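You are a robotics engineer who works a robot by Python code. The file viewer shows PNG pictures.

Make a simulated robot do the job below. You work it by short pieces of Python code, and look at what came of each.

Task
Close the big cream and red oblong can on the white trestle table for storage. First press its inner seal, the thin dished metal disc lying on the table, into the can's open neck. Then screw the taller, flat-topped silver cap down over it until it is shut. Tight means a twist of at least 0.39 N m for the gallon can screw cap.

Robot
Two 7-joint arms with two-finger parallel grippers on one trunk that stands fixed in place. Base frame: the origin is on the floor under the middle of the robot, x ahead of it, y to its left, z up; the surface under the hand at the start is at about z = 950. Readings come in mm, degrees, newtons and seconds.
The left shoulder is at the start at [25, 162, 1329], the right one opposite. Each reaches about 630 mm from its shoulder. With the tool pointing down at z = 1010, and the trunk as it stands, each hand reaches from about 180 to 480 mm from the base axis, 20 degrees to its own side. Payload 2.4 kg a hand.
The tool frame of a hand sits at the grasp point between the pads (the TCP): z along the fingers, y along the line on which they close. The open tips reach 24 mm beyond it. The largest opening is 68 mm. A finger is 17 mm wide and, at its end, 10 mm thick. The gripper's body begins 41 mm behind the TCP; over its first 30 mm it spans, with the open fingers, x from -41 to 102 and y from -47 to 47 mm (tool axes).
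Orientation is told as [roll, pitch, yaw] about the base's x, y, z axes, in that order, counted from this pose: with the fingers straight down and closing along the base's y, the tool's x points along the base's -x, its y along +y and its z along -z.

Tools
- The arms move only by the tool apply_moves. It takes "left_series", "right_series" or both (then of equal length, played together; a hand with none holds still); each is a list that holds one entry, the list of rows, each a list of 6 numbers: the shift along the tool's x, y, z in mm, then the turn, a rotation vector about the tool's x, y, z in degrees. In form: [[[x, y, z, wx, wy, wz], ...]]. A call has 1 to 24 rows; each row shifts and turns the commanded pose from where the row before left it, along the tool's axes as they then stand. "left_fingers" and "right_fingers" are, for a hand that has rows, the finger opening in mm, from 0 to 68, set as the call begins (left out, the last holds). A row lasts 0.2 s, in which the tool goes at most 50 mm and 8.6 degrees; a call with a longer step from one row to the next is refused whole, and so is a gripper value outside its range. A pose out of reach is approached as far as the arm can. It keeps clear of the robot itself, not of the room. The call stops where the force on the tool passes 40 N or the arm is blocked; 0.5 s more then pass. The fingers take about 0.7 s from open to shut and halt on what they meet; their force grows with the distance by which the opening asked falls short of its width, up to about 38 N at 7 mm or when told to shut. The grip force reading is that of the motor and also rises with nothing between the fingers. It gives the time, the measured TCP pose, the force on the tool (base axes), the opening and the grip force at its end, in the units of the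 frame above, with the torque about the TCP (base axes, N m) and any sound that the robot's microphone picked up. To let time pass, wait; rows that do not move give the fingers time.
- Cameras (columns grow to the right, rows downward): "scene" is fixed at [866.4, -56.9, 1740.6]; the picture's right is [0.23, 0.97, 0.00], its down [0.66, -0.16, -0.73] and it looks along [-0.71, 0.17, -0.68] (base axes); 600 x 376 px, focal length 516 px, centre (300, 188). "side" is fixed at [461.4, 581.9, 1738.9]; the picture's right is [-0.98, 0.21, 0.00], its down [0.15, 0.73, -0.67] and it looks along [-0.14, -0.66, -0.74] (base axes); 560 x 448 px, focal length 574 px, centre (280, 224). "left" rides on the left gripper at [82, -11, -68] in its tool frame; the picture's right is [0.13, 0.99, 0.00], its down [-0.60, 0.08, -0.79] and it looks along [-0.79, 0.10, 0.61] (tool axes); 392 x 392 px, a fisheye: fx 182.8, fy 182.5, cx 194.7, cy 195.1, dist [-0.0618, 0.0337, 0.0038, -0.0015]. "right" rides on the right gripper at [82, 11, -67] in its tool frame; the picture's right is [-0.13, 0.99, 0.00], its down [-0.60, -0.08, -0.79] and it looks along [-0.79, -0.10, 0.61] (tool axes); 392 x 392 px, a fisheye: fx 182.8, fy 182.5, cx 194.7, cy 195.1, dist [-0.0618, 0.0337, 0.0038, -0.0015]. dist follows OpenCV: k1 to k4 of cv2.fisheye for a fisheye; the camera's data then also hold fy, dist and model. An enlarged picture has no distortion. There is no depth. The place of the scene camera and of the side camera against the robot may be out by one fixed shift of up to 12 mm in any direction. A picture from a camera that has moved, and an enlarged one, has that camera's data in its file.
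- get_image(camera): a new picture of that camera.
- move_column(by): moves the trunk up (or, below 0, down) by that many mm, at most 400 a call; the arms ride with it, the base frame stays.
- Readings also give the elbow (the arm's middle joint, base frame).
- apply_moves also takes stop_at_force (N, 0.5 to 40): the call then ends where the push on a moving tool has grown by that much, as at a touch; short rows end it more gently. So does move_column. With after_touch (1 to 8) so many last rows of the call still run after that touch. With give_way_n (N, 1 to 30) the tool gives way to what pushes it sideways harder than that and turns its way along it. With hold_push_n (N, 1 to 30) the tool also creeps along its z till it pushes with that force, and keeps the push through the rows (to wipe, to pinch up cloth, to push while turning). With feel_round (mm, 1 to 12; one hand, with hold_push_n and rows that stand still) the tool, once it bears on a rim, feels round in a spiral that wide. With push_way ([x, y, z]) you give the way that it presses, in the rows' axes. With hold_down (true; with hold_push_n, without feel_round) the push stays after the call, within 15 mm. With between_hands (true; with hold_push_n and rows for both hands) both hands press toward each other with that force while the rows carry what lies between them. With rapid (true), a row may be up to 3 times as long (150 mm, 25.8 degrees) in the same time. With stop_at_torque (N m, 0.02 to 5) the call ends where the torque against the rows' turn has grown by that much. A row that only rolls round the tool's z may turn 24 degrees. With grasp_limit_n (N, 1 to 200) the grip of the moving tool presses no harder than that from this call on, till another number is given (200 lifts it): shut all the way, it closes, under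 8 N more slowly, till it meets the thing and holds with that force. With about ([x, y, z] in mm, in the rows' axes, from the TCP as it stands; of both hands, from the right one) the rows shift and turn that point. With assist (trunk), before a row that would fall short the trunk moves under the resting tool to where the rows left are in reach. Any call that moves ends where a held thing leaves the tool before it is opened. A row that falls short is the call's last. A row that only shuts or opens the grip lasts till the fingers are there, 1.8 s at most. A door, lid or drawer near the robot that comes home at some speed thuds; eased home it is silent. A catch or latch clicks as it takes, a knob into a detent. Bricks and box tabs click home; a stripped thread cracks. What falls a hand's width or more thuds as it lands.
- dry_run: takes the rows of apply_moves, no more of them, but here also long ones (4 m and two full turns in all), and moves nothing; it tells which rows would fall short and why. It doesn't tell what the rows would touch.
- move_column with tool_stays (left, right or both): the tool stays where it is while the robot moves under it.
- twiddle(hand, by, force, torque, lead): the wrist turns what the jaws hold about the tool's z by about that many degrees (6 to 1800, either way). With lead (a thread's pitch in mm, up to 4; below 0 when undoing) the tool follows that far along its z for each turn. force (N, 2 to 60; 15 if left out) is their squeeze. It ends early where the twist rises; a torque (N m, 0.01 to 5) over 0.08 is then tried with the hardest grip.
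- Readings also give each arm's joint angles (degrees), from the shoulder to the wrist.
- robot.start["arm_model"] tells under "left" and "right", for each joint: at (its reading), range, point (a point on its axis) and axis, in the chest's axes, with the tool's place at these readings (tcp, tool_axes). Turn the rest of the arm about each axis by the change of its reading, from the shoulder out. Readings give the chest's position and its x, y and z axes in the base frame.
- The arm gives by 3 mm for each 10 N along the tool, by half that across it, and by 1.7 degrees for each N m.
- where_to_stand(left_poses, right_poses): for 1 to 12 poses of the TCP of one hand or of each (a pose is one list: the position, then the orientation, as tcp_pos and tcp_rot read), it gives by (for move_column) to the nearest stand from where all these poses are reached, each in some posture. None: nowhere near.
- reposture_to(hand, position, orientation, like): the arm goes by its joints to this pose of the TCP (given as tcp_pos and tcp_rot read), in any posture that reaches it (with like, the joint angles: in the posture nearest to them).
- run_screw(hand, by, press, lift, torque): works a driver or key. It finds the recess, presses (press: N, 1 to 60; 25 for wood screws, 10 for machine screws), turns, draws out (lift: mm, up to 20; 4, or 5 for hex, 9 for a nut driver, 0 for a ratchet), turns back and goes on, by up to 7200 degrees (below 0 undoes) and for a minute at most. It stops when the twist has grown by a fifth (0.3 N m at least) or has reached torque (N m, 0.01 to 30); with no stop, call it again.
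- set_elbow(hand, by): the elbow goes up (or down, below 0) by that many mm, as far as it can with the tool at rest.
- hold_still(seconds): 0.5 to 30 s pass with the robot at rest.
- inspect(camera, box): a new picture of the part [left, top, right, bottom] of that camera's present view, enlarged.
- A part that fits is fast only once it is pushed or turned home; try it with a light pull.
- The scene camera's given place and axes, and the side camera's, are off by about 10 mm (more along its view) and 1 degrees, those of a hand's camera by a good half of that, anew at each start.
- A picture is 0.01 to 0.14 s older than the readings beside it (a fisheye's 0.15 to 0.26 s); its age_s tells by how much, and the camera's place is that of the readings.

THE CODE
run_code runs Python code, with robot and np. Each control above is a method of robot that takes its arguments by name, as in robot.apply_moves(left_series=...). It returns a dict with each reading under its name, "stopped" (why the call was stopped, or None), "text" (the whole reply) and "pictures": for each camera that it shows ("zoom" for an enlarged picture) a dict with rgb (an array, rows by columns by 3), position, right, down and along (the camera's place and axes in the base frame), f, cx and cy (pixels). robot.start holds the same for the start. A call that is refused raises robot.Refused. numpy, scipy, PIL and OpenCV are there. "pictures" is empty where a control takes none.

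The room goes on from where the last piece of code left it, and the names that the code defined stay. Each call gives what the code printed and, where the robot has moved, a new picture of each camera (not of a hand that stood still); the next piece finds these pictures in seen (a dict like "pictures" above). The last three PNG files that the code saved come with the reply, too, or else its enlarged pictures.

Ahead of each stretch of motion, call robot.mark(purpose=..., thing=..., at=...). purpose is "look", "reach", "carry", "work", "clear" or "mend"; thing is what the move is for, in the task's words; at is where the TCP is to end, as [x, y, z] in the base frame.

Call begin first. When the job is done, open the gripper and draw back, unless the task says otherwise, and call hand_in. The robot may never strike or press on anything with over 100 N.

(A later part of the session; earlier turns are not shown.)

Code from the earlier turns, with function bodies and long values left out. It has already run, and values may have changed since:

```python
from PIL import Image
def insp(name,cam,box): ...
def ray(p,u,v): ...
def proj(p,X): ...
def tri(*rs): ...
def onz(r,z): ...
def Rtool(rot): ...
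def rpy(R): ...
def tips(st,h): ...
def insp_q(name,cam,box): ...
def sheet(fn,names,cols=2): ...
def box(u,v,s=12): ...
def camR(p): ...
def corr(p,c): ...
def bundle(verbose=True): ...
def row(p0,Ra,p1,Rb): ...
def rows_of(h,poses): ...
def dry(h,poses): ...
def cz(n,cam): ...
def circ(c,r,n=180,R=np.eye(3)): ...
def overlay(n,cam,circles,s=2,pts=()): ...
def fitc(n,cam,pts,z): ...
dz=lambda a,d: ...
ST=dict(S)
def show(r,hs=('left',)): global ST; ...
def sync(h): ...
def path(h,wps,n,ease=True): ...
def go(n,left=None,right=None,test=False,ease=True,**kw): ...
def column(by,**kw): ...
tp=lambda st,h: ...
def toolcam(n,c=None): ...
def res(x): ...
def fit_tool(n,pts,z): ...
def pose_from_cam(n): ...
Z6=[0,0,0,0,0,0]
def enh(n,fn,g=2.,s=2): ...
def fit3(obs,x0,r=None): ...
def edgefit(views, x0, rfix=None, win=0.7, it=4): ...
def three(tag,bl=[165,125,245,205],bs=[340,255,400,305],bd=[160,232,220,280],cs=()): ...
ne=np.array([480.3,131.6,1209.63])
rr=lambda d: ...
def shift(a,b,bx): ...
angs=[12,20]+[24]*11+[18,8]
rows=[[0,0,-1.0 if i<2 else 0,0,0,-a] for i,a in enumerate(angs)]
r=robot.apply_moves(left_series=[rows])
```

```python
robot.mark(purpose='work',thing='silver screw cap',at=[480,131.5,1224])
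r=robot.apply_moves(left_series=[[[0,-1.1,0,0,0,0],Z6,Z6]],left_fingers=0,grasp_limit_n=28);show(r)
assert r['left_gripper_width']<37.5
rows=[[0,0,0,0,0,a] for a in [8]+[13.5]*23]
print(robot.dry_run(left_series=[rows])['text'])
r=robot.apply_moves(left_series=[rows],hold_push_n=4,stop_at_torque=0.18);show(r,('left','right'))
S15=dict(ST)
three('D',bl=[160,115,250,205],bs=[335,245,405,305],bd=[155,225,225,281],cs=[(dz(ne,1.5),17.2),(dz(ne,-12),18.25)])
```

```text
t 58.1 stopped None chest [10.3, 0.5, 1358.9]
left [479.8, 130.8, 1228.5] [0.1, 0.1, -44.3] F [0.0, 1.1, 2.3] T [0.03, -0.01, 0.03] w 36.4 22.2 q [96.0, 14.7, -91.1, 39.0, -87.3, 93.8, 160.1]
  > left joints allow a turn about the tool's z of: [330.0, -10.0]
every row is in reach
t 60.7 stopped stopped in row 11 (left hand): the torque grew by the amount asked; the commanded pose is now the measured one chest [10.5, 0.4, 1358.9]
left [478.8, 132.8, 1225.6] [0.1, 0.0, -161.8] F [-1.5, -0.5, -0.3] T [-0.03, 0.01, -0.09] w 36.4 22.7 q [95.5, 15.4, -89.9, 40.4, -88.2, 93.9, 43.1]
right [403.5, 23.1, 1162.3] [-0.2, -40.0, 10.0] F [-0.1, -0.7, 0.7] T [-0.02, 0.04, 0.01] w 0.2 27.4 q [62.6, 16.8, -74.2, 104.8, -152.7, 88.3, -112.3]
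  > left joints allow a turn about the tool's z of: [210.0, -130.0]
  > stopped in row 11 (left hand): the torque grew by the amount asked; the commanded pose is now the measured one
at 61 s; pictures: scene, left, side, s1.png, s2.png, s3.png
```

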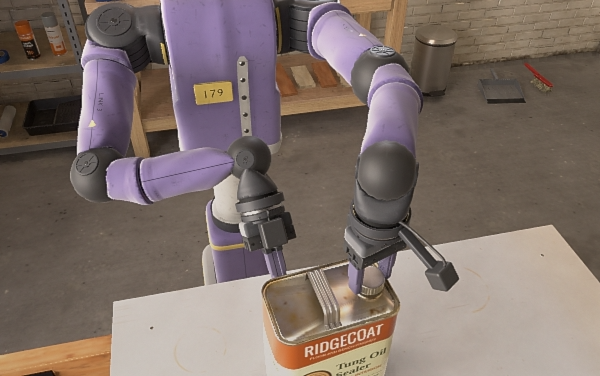

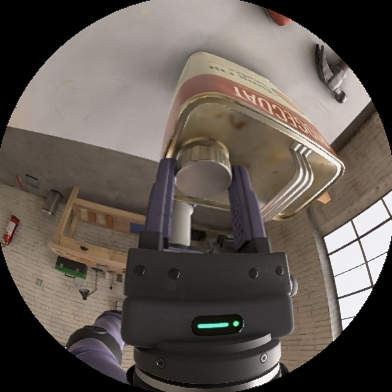

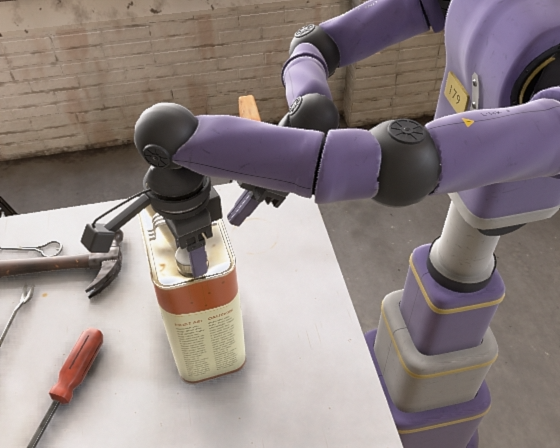

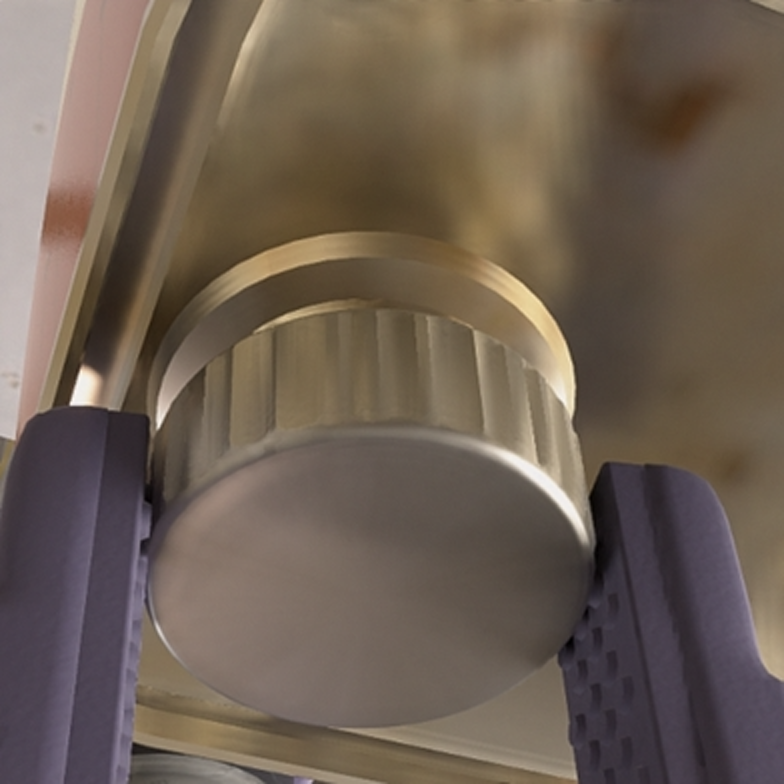

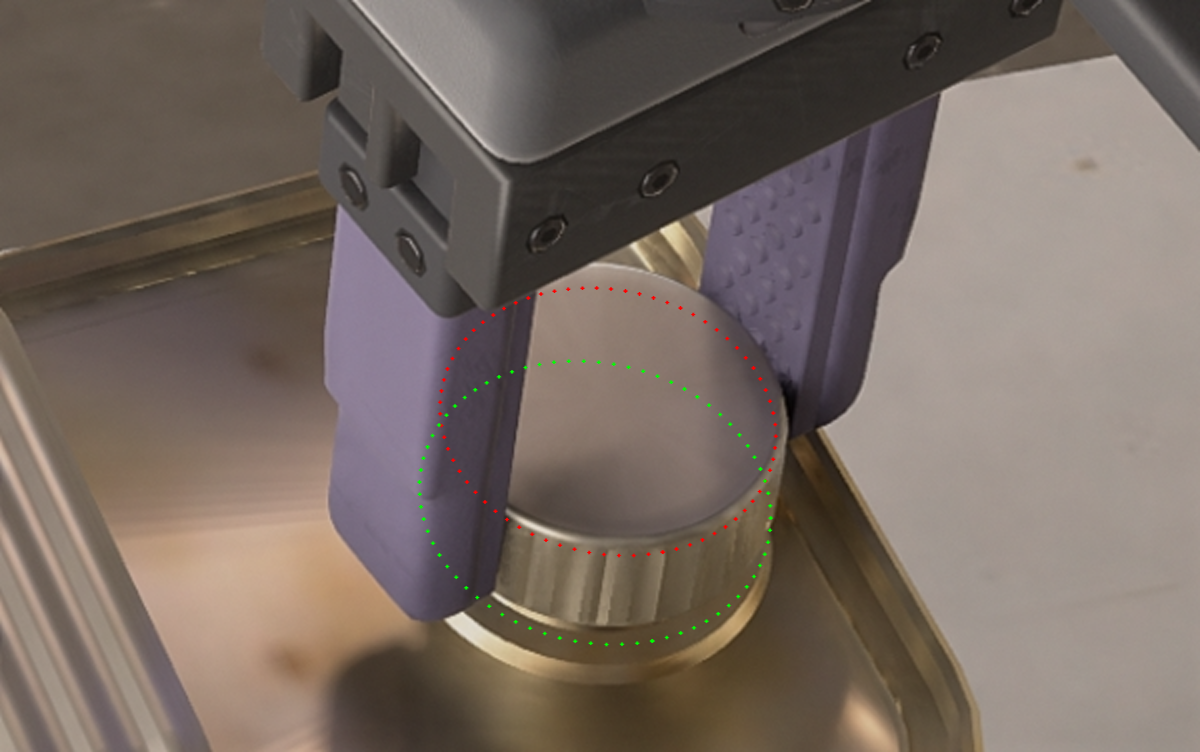

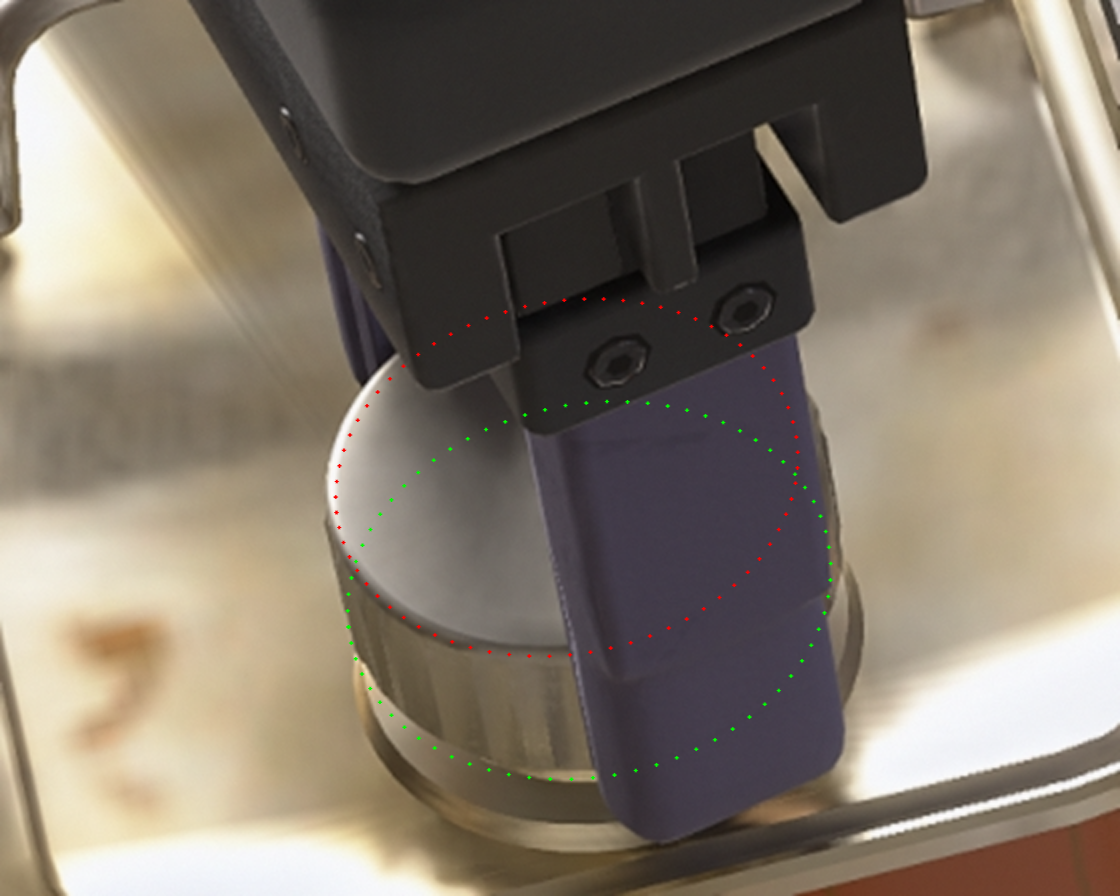

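```python
robot.mark(purpose='work',thing='silver screw cap',at=[479,132,1225.5])
rows=[[0,0,0.15,0,0,a] for a in [3,3,3,2,2,2,2]]+[Z6]*3
r=robot.apply_moves(left_series=[rows],left_fingers=0,grasp_limit_n=200,stop_at_torque=0.65);show(r,('left','right'))
three('E',bl=[160,115,250,205],bs=[335,245,405,305],bd=[155,225,225,281])
```

```text
t 63.1 stopped stopped in row 6 (left hand): the torque grew by the amount asked; the commanded pose is now the measured one chest [10.0, -0.1, 1358.9]
left [479.4, 131.1, 1225.8] [0.3, 0.2, -174.7] F [-0.7, -1.2, -0.9] T [-0.05, -0.03, 0.07] w 35.9 37.4 q [95.4, 14.4, -89.8, 38.3, -88.3, 93.8, 29.3]
right [401.9, 23.3, 1162.0] [-0.1, -40.0, 10.0] F [-1.5, 0.9, -0.3] T [0.03, 0.05, 0.02] w 0.2 26.9 q [62.6, 16.9, -74.2, 105.2, -152.6, 88.6, -112.2]
  > left joints allow a turn about the tool's z of: [200.0, -140.0]
  > stopped in row 6 (left hand): the torque grew by the amount asked; the commanded pose is now the measured one
at 63 s; pictures: scene, left, side, s1.png, s2.png, s3.png
```

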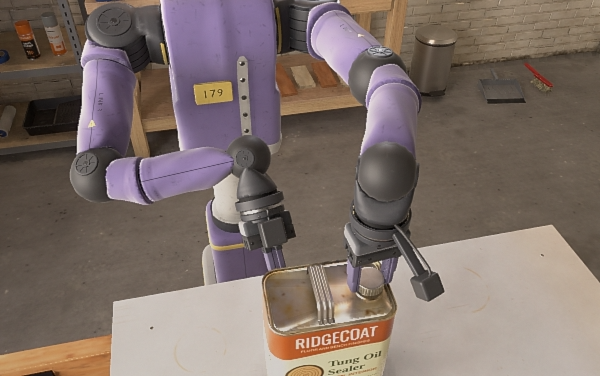

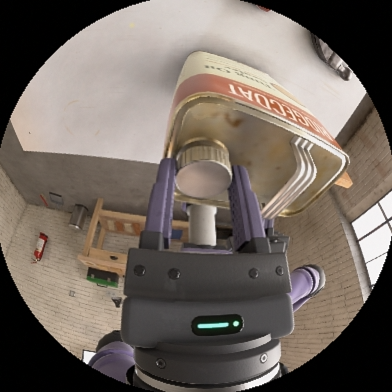

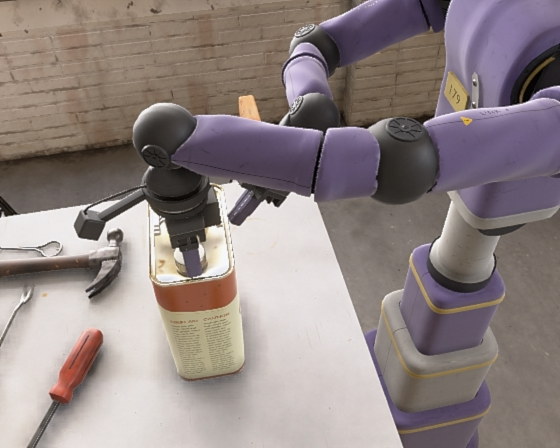

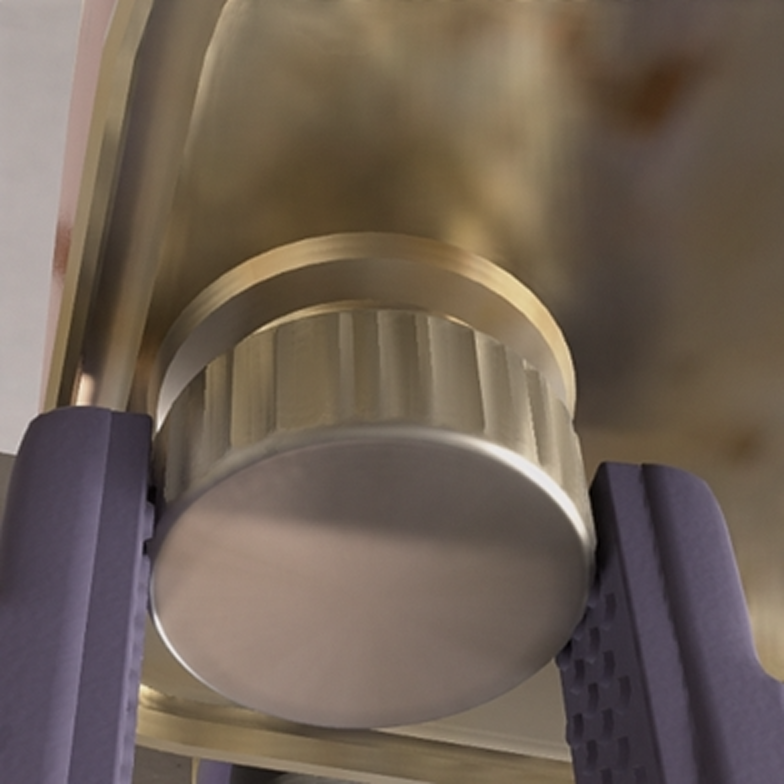

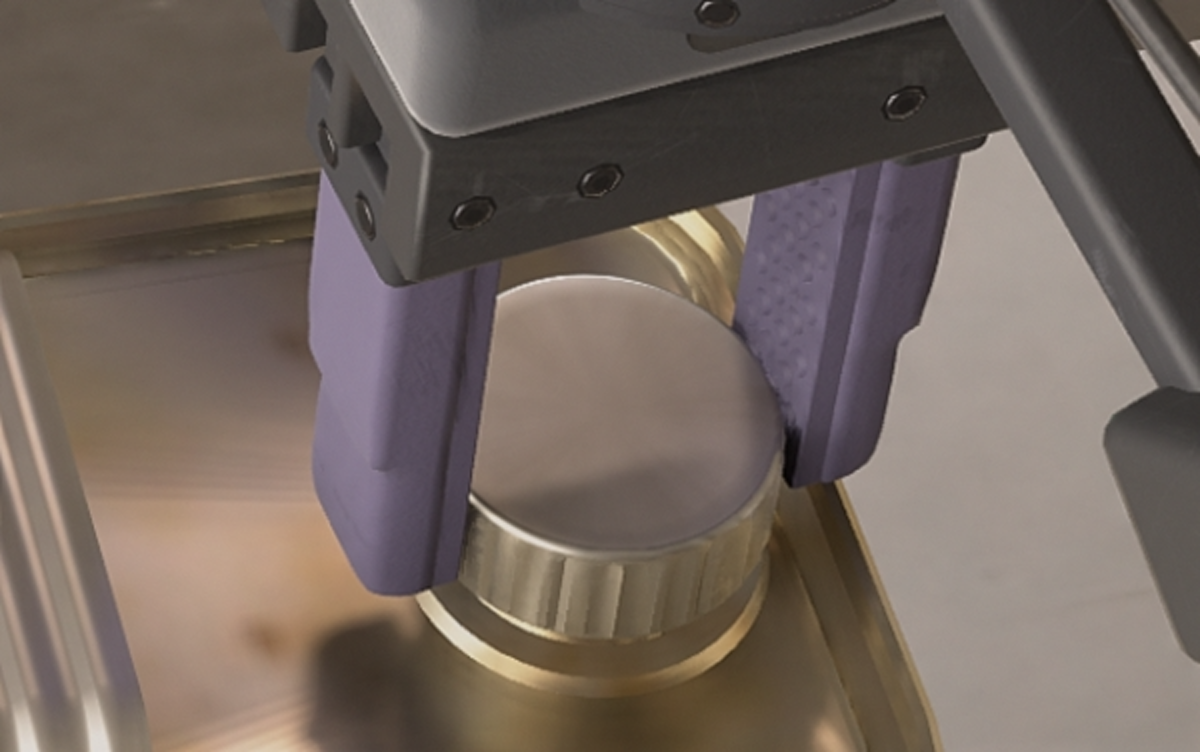

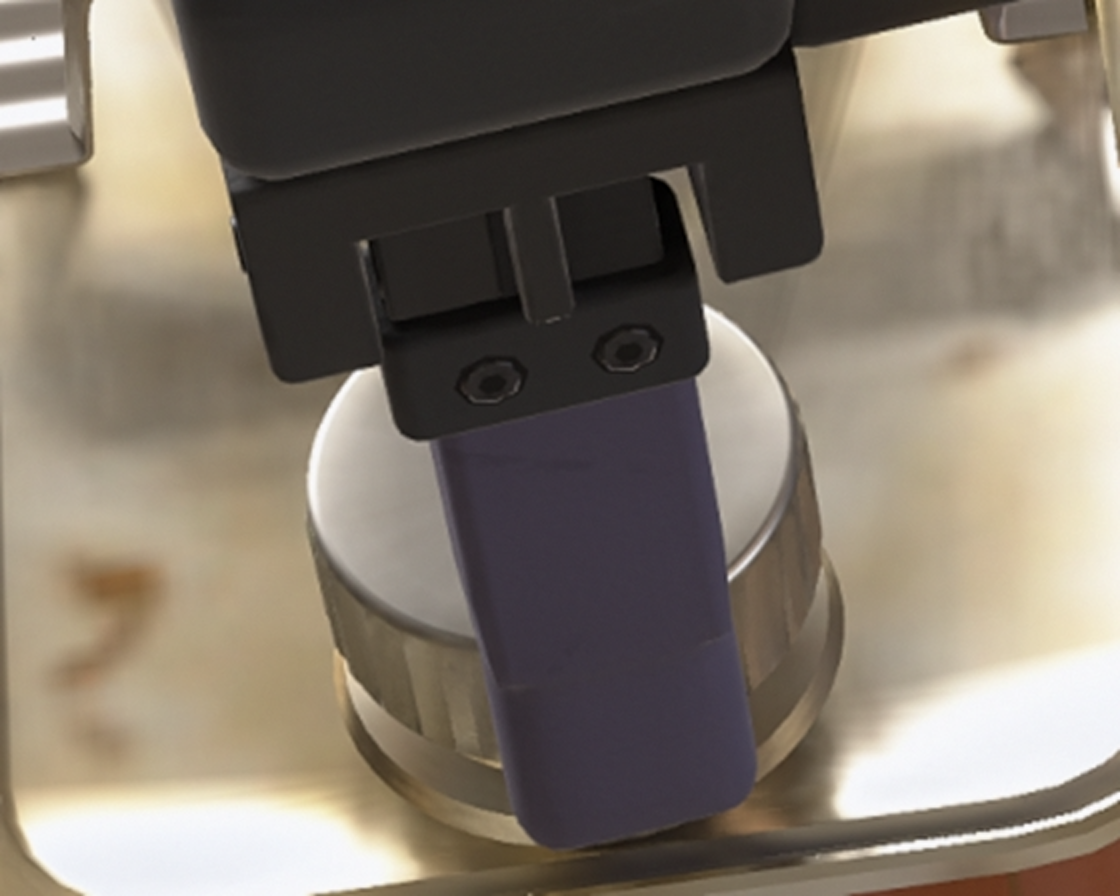

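```python
robot.mark(purpose='clear',thing='silver screw cap',at=[400,220,1310])
r=robot.apply_moves(left_series=[[Z6]],left_fingers=48);show(r)
assert r['left_gripper_width']>43
sync('left');sync('right')
y0=ST['left_tcp_rot'][2]
go(8,left=[[478,132,1256,0,0,y0],[445,175,1292,0,0,y0],[400,220,1310,0,0,y0]],right=[[375,8,1170,0,-40,10],[335,-90,1215,0,-40,10]])
insp_q('F2','scene',[340,255,400,305]);insp_q('F3','side',[160,232,220,280])
cs=[(dz(ne,3),17.2),(dz(ne,-10.5),18.25)]
Image.fromarray(overlay('F2','scene',cs)).save('s2.png');Image.fromarray(overlay('F3','side',cs)).save('s3.png')
```

```text
t 63.7 stopped None chest [9.9, 0.1, 1358.9]
left [479.5, 131.4, 1226.3] [0.3, 0.1, -174.7] F [-0.8, 0.0, -0.3] T [0.01, -0.01, 0.0] w 47.9 0.1 q [95.4, 14.2, -89.8, 37.7, -88.3, 94.0, 29.0]
  > left joints allow a turn about the tool's z of: [200.0, -140.0]
t 66.5 stopped None chest [8.8, 0.1, 1358.4]
left [400.2, 219.3, 1310.4] [-0.3, 0.1, -174.5] F [0.9, -0.4, 0.1] T [0.02, 0.01, 0.02] w 47.9 0.1 q [106.2, 45.1, -85.6, 77.3, -82.9, 107.0, 39.1]
right [334.7, -90.4, 1214.4] [-0.2, -39.9, 10.1] F [-0.5, -0.4, -0.9] T [0.0, 0.01, -0.01] w 0.2 27.2 q [62.6, 46.6, -64.5, 139.9, -138.7, 95.3, -110.4]
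  > left joints allow a turn about the tool's z of: [210.0, -130.0]
  > right joints allow a turn about the tool's z of: [290.0, -110.0]
at 67 s; pictures: scene, right, left, side, s2.png, s3.png
```

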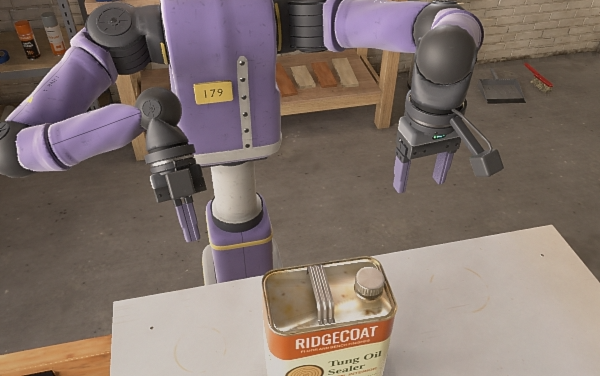

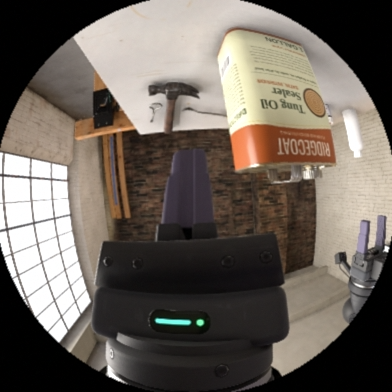

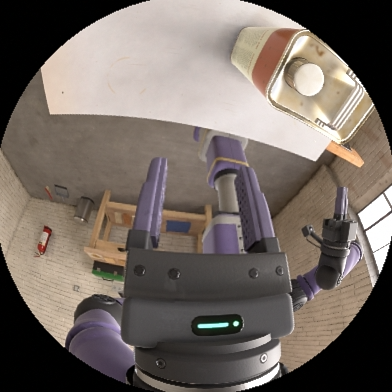

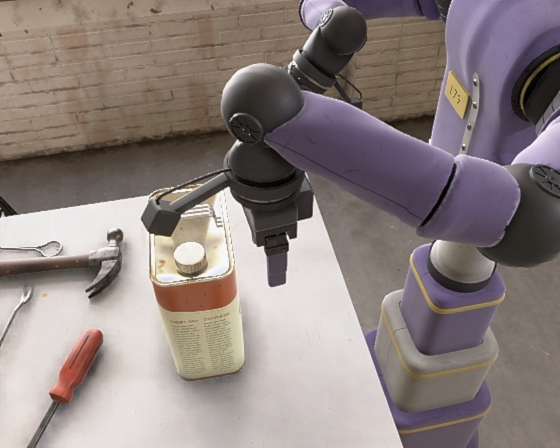

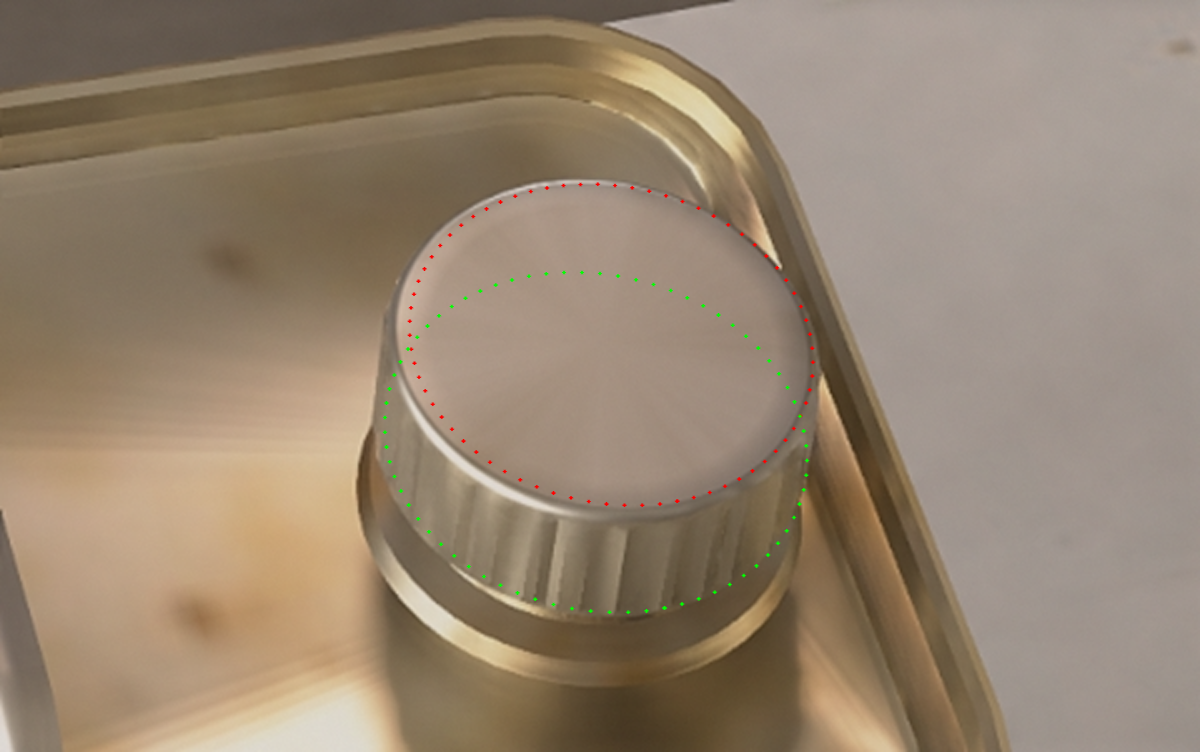

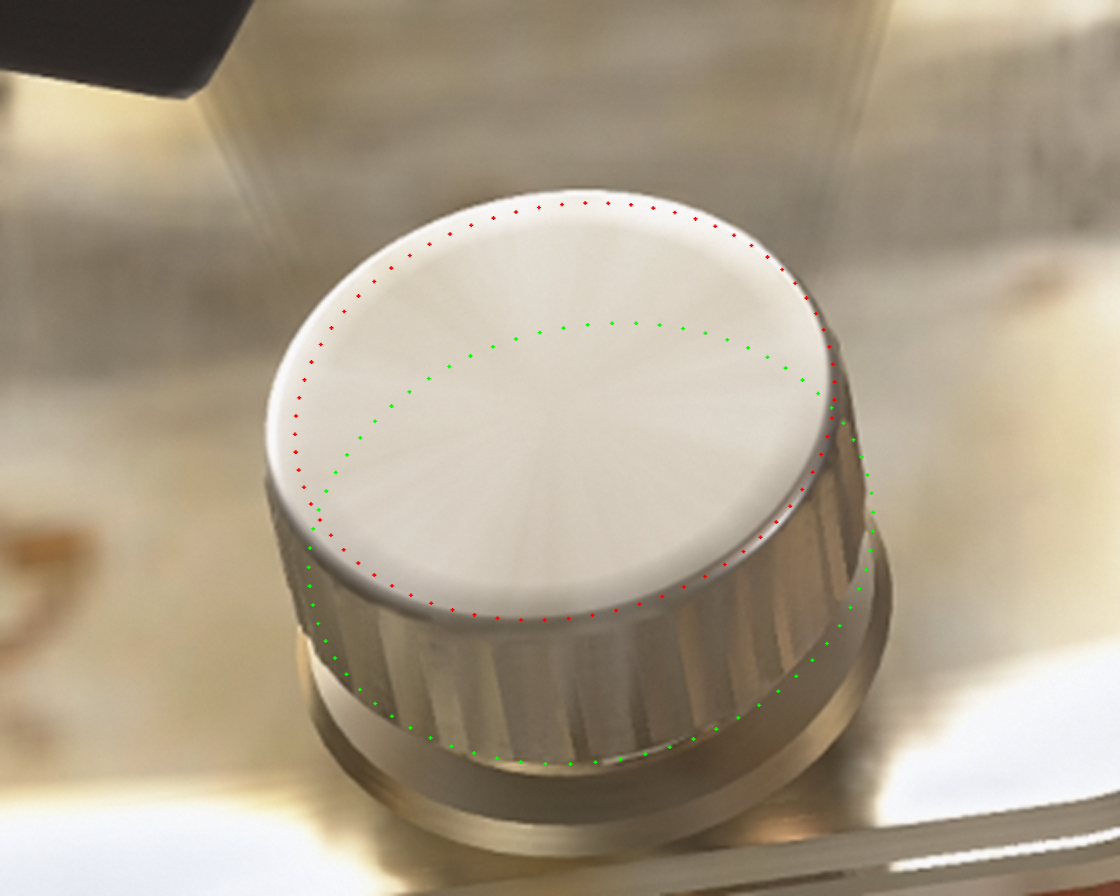

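```python
robot.mark(purpose='clear',thing='oblong can',at=[335,-90,1215])
r=robot.apply_moves(right_series=[[Z6]],right_fingers=50);show(r,('right',))
insp_q('G1','right',[292,155,328,191]);enh('G1','s1.png',1.1)
```

```text
t 67.5 stopped None chest [8.7, 0.2, 1358.4]
right [334.8, -90.0, 1214.5] [-0.2, -39.8, 10.1] F [0.7, -1.1, 0.0] T [-0.03, 0.03, 0.0] w 50.0 0.0 q [62.7, 46.5, -64.5, 139.7, -138.6, 95.5, -110.5]
  > right joints allow a turn about the tool's z of: [290.0, -110.0]
at 68 s; pictures: scene, right, side, s1.png
```

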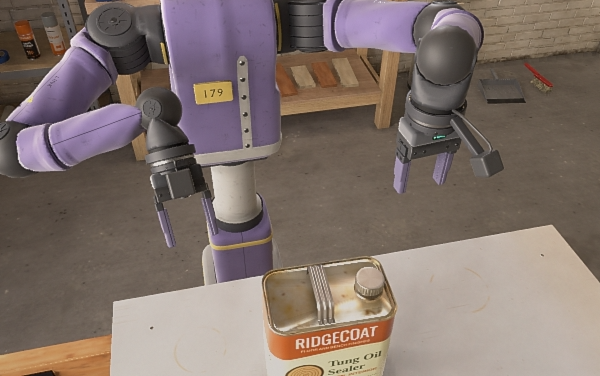

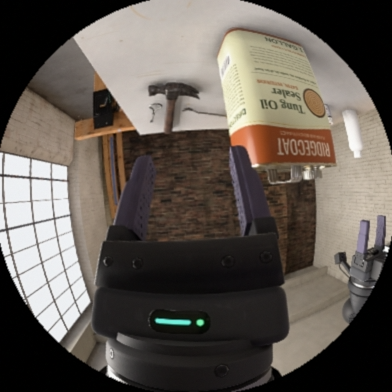

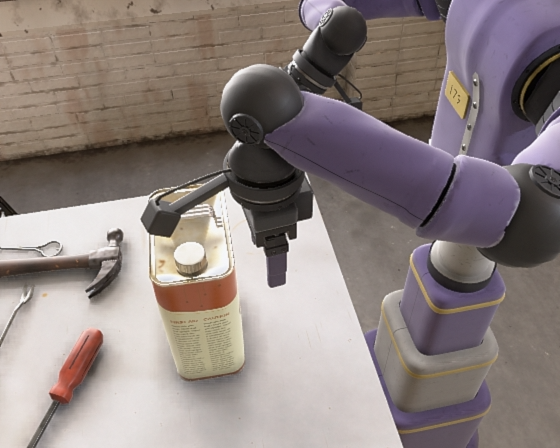

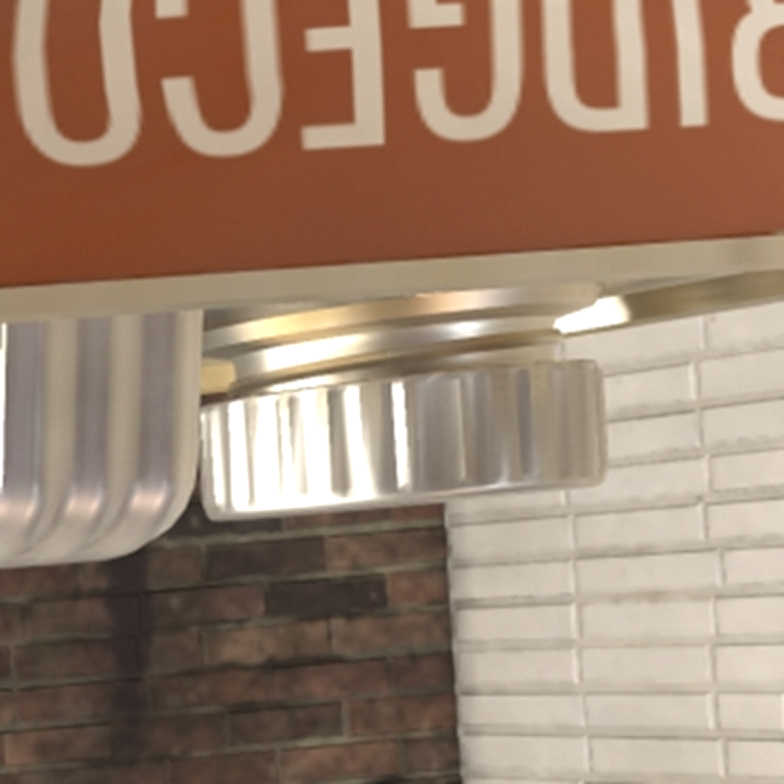

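Request:
hand_in()

```text
Handed in.
```

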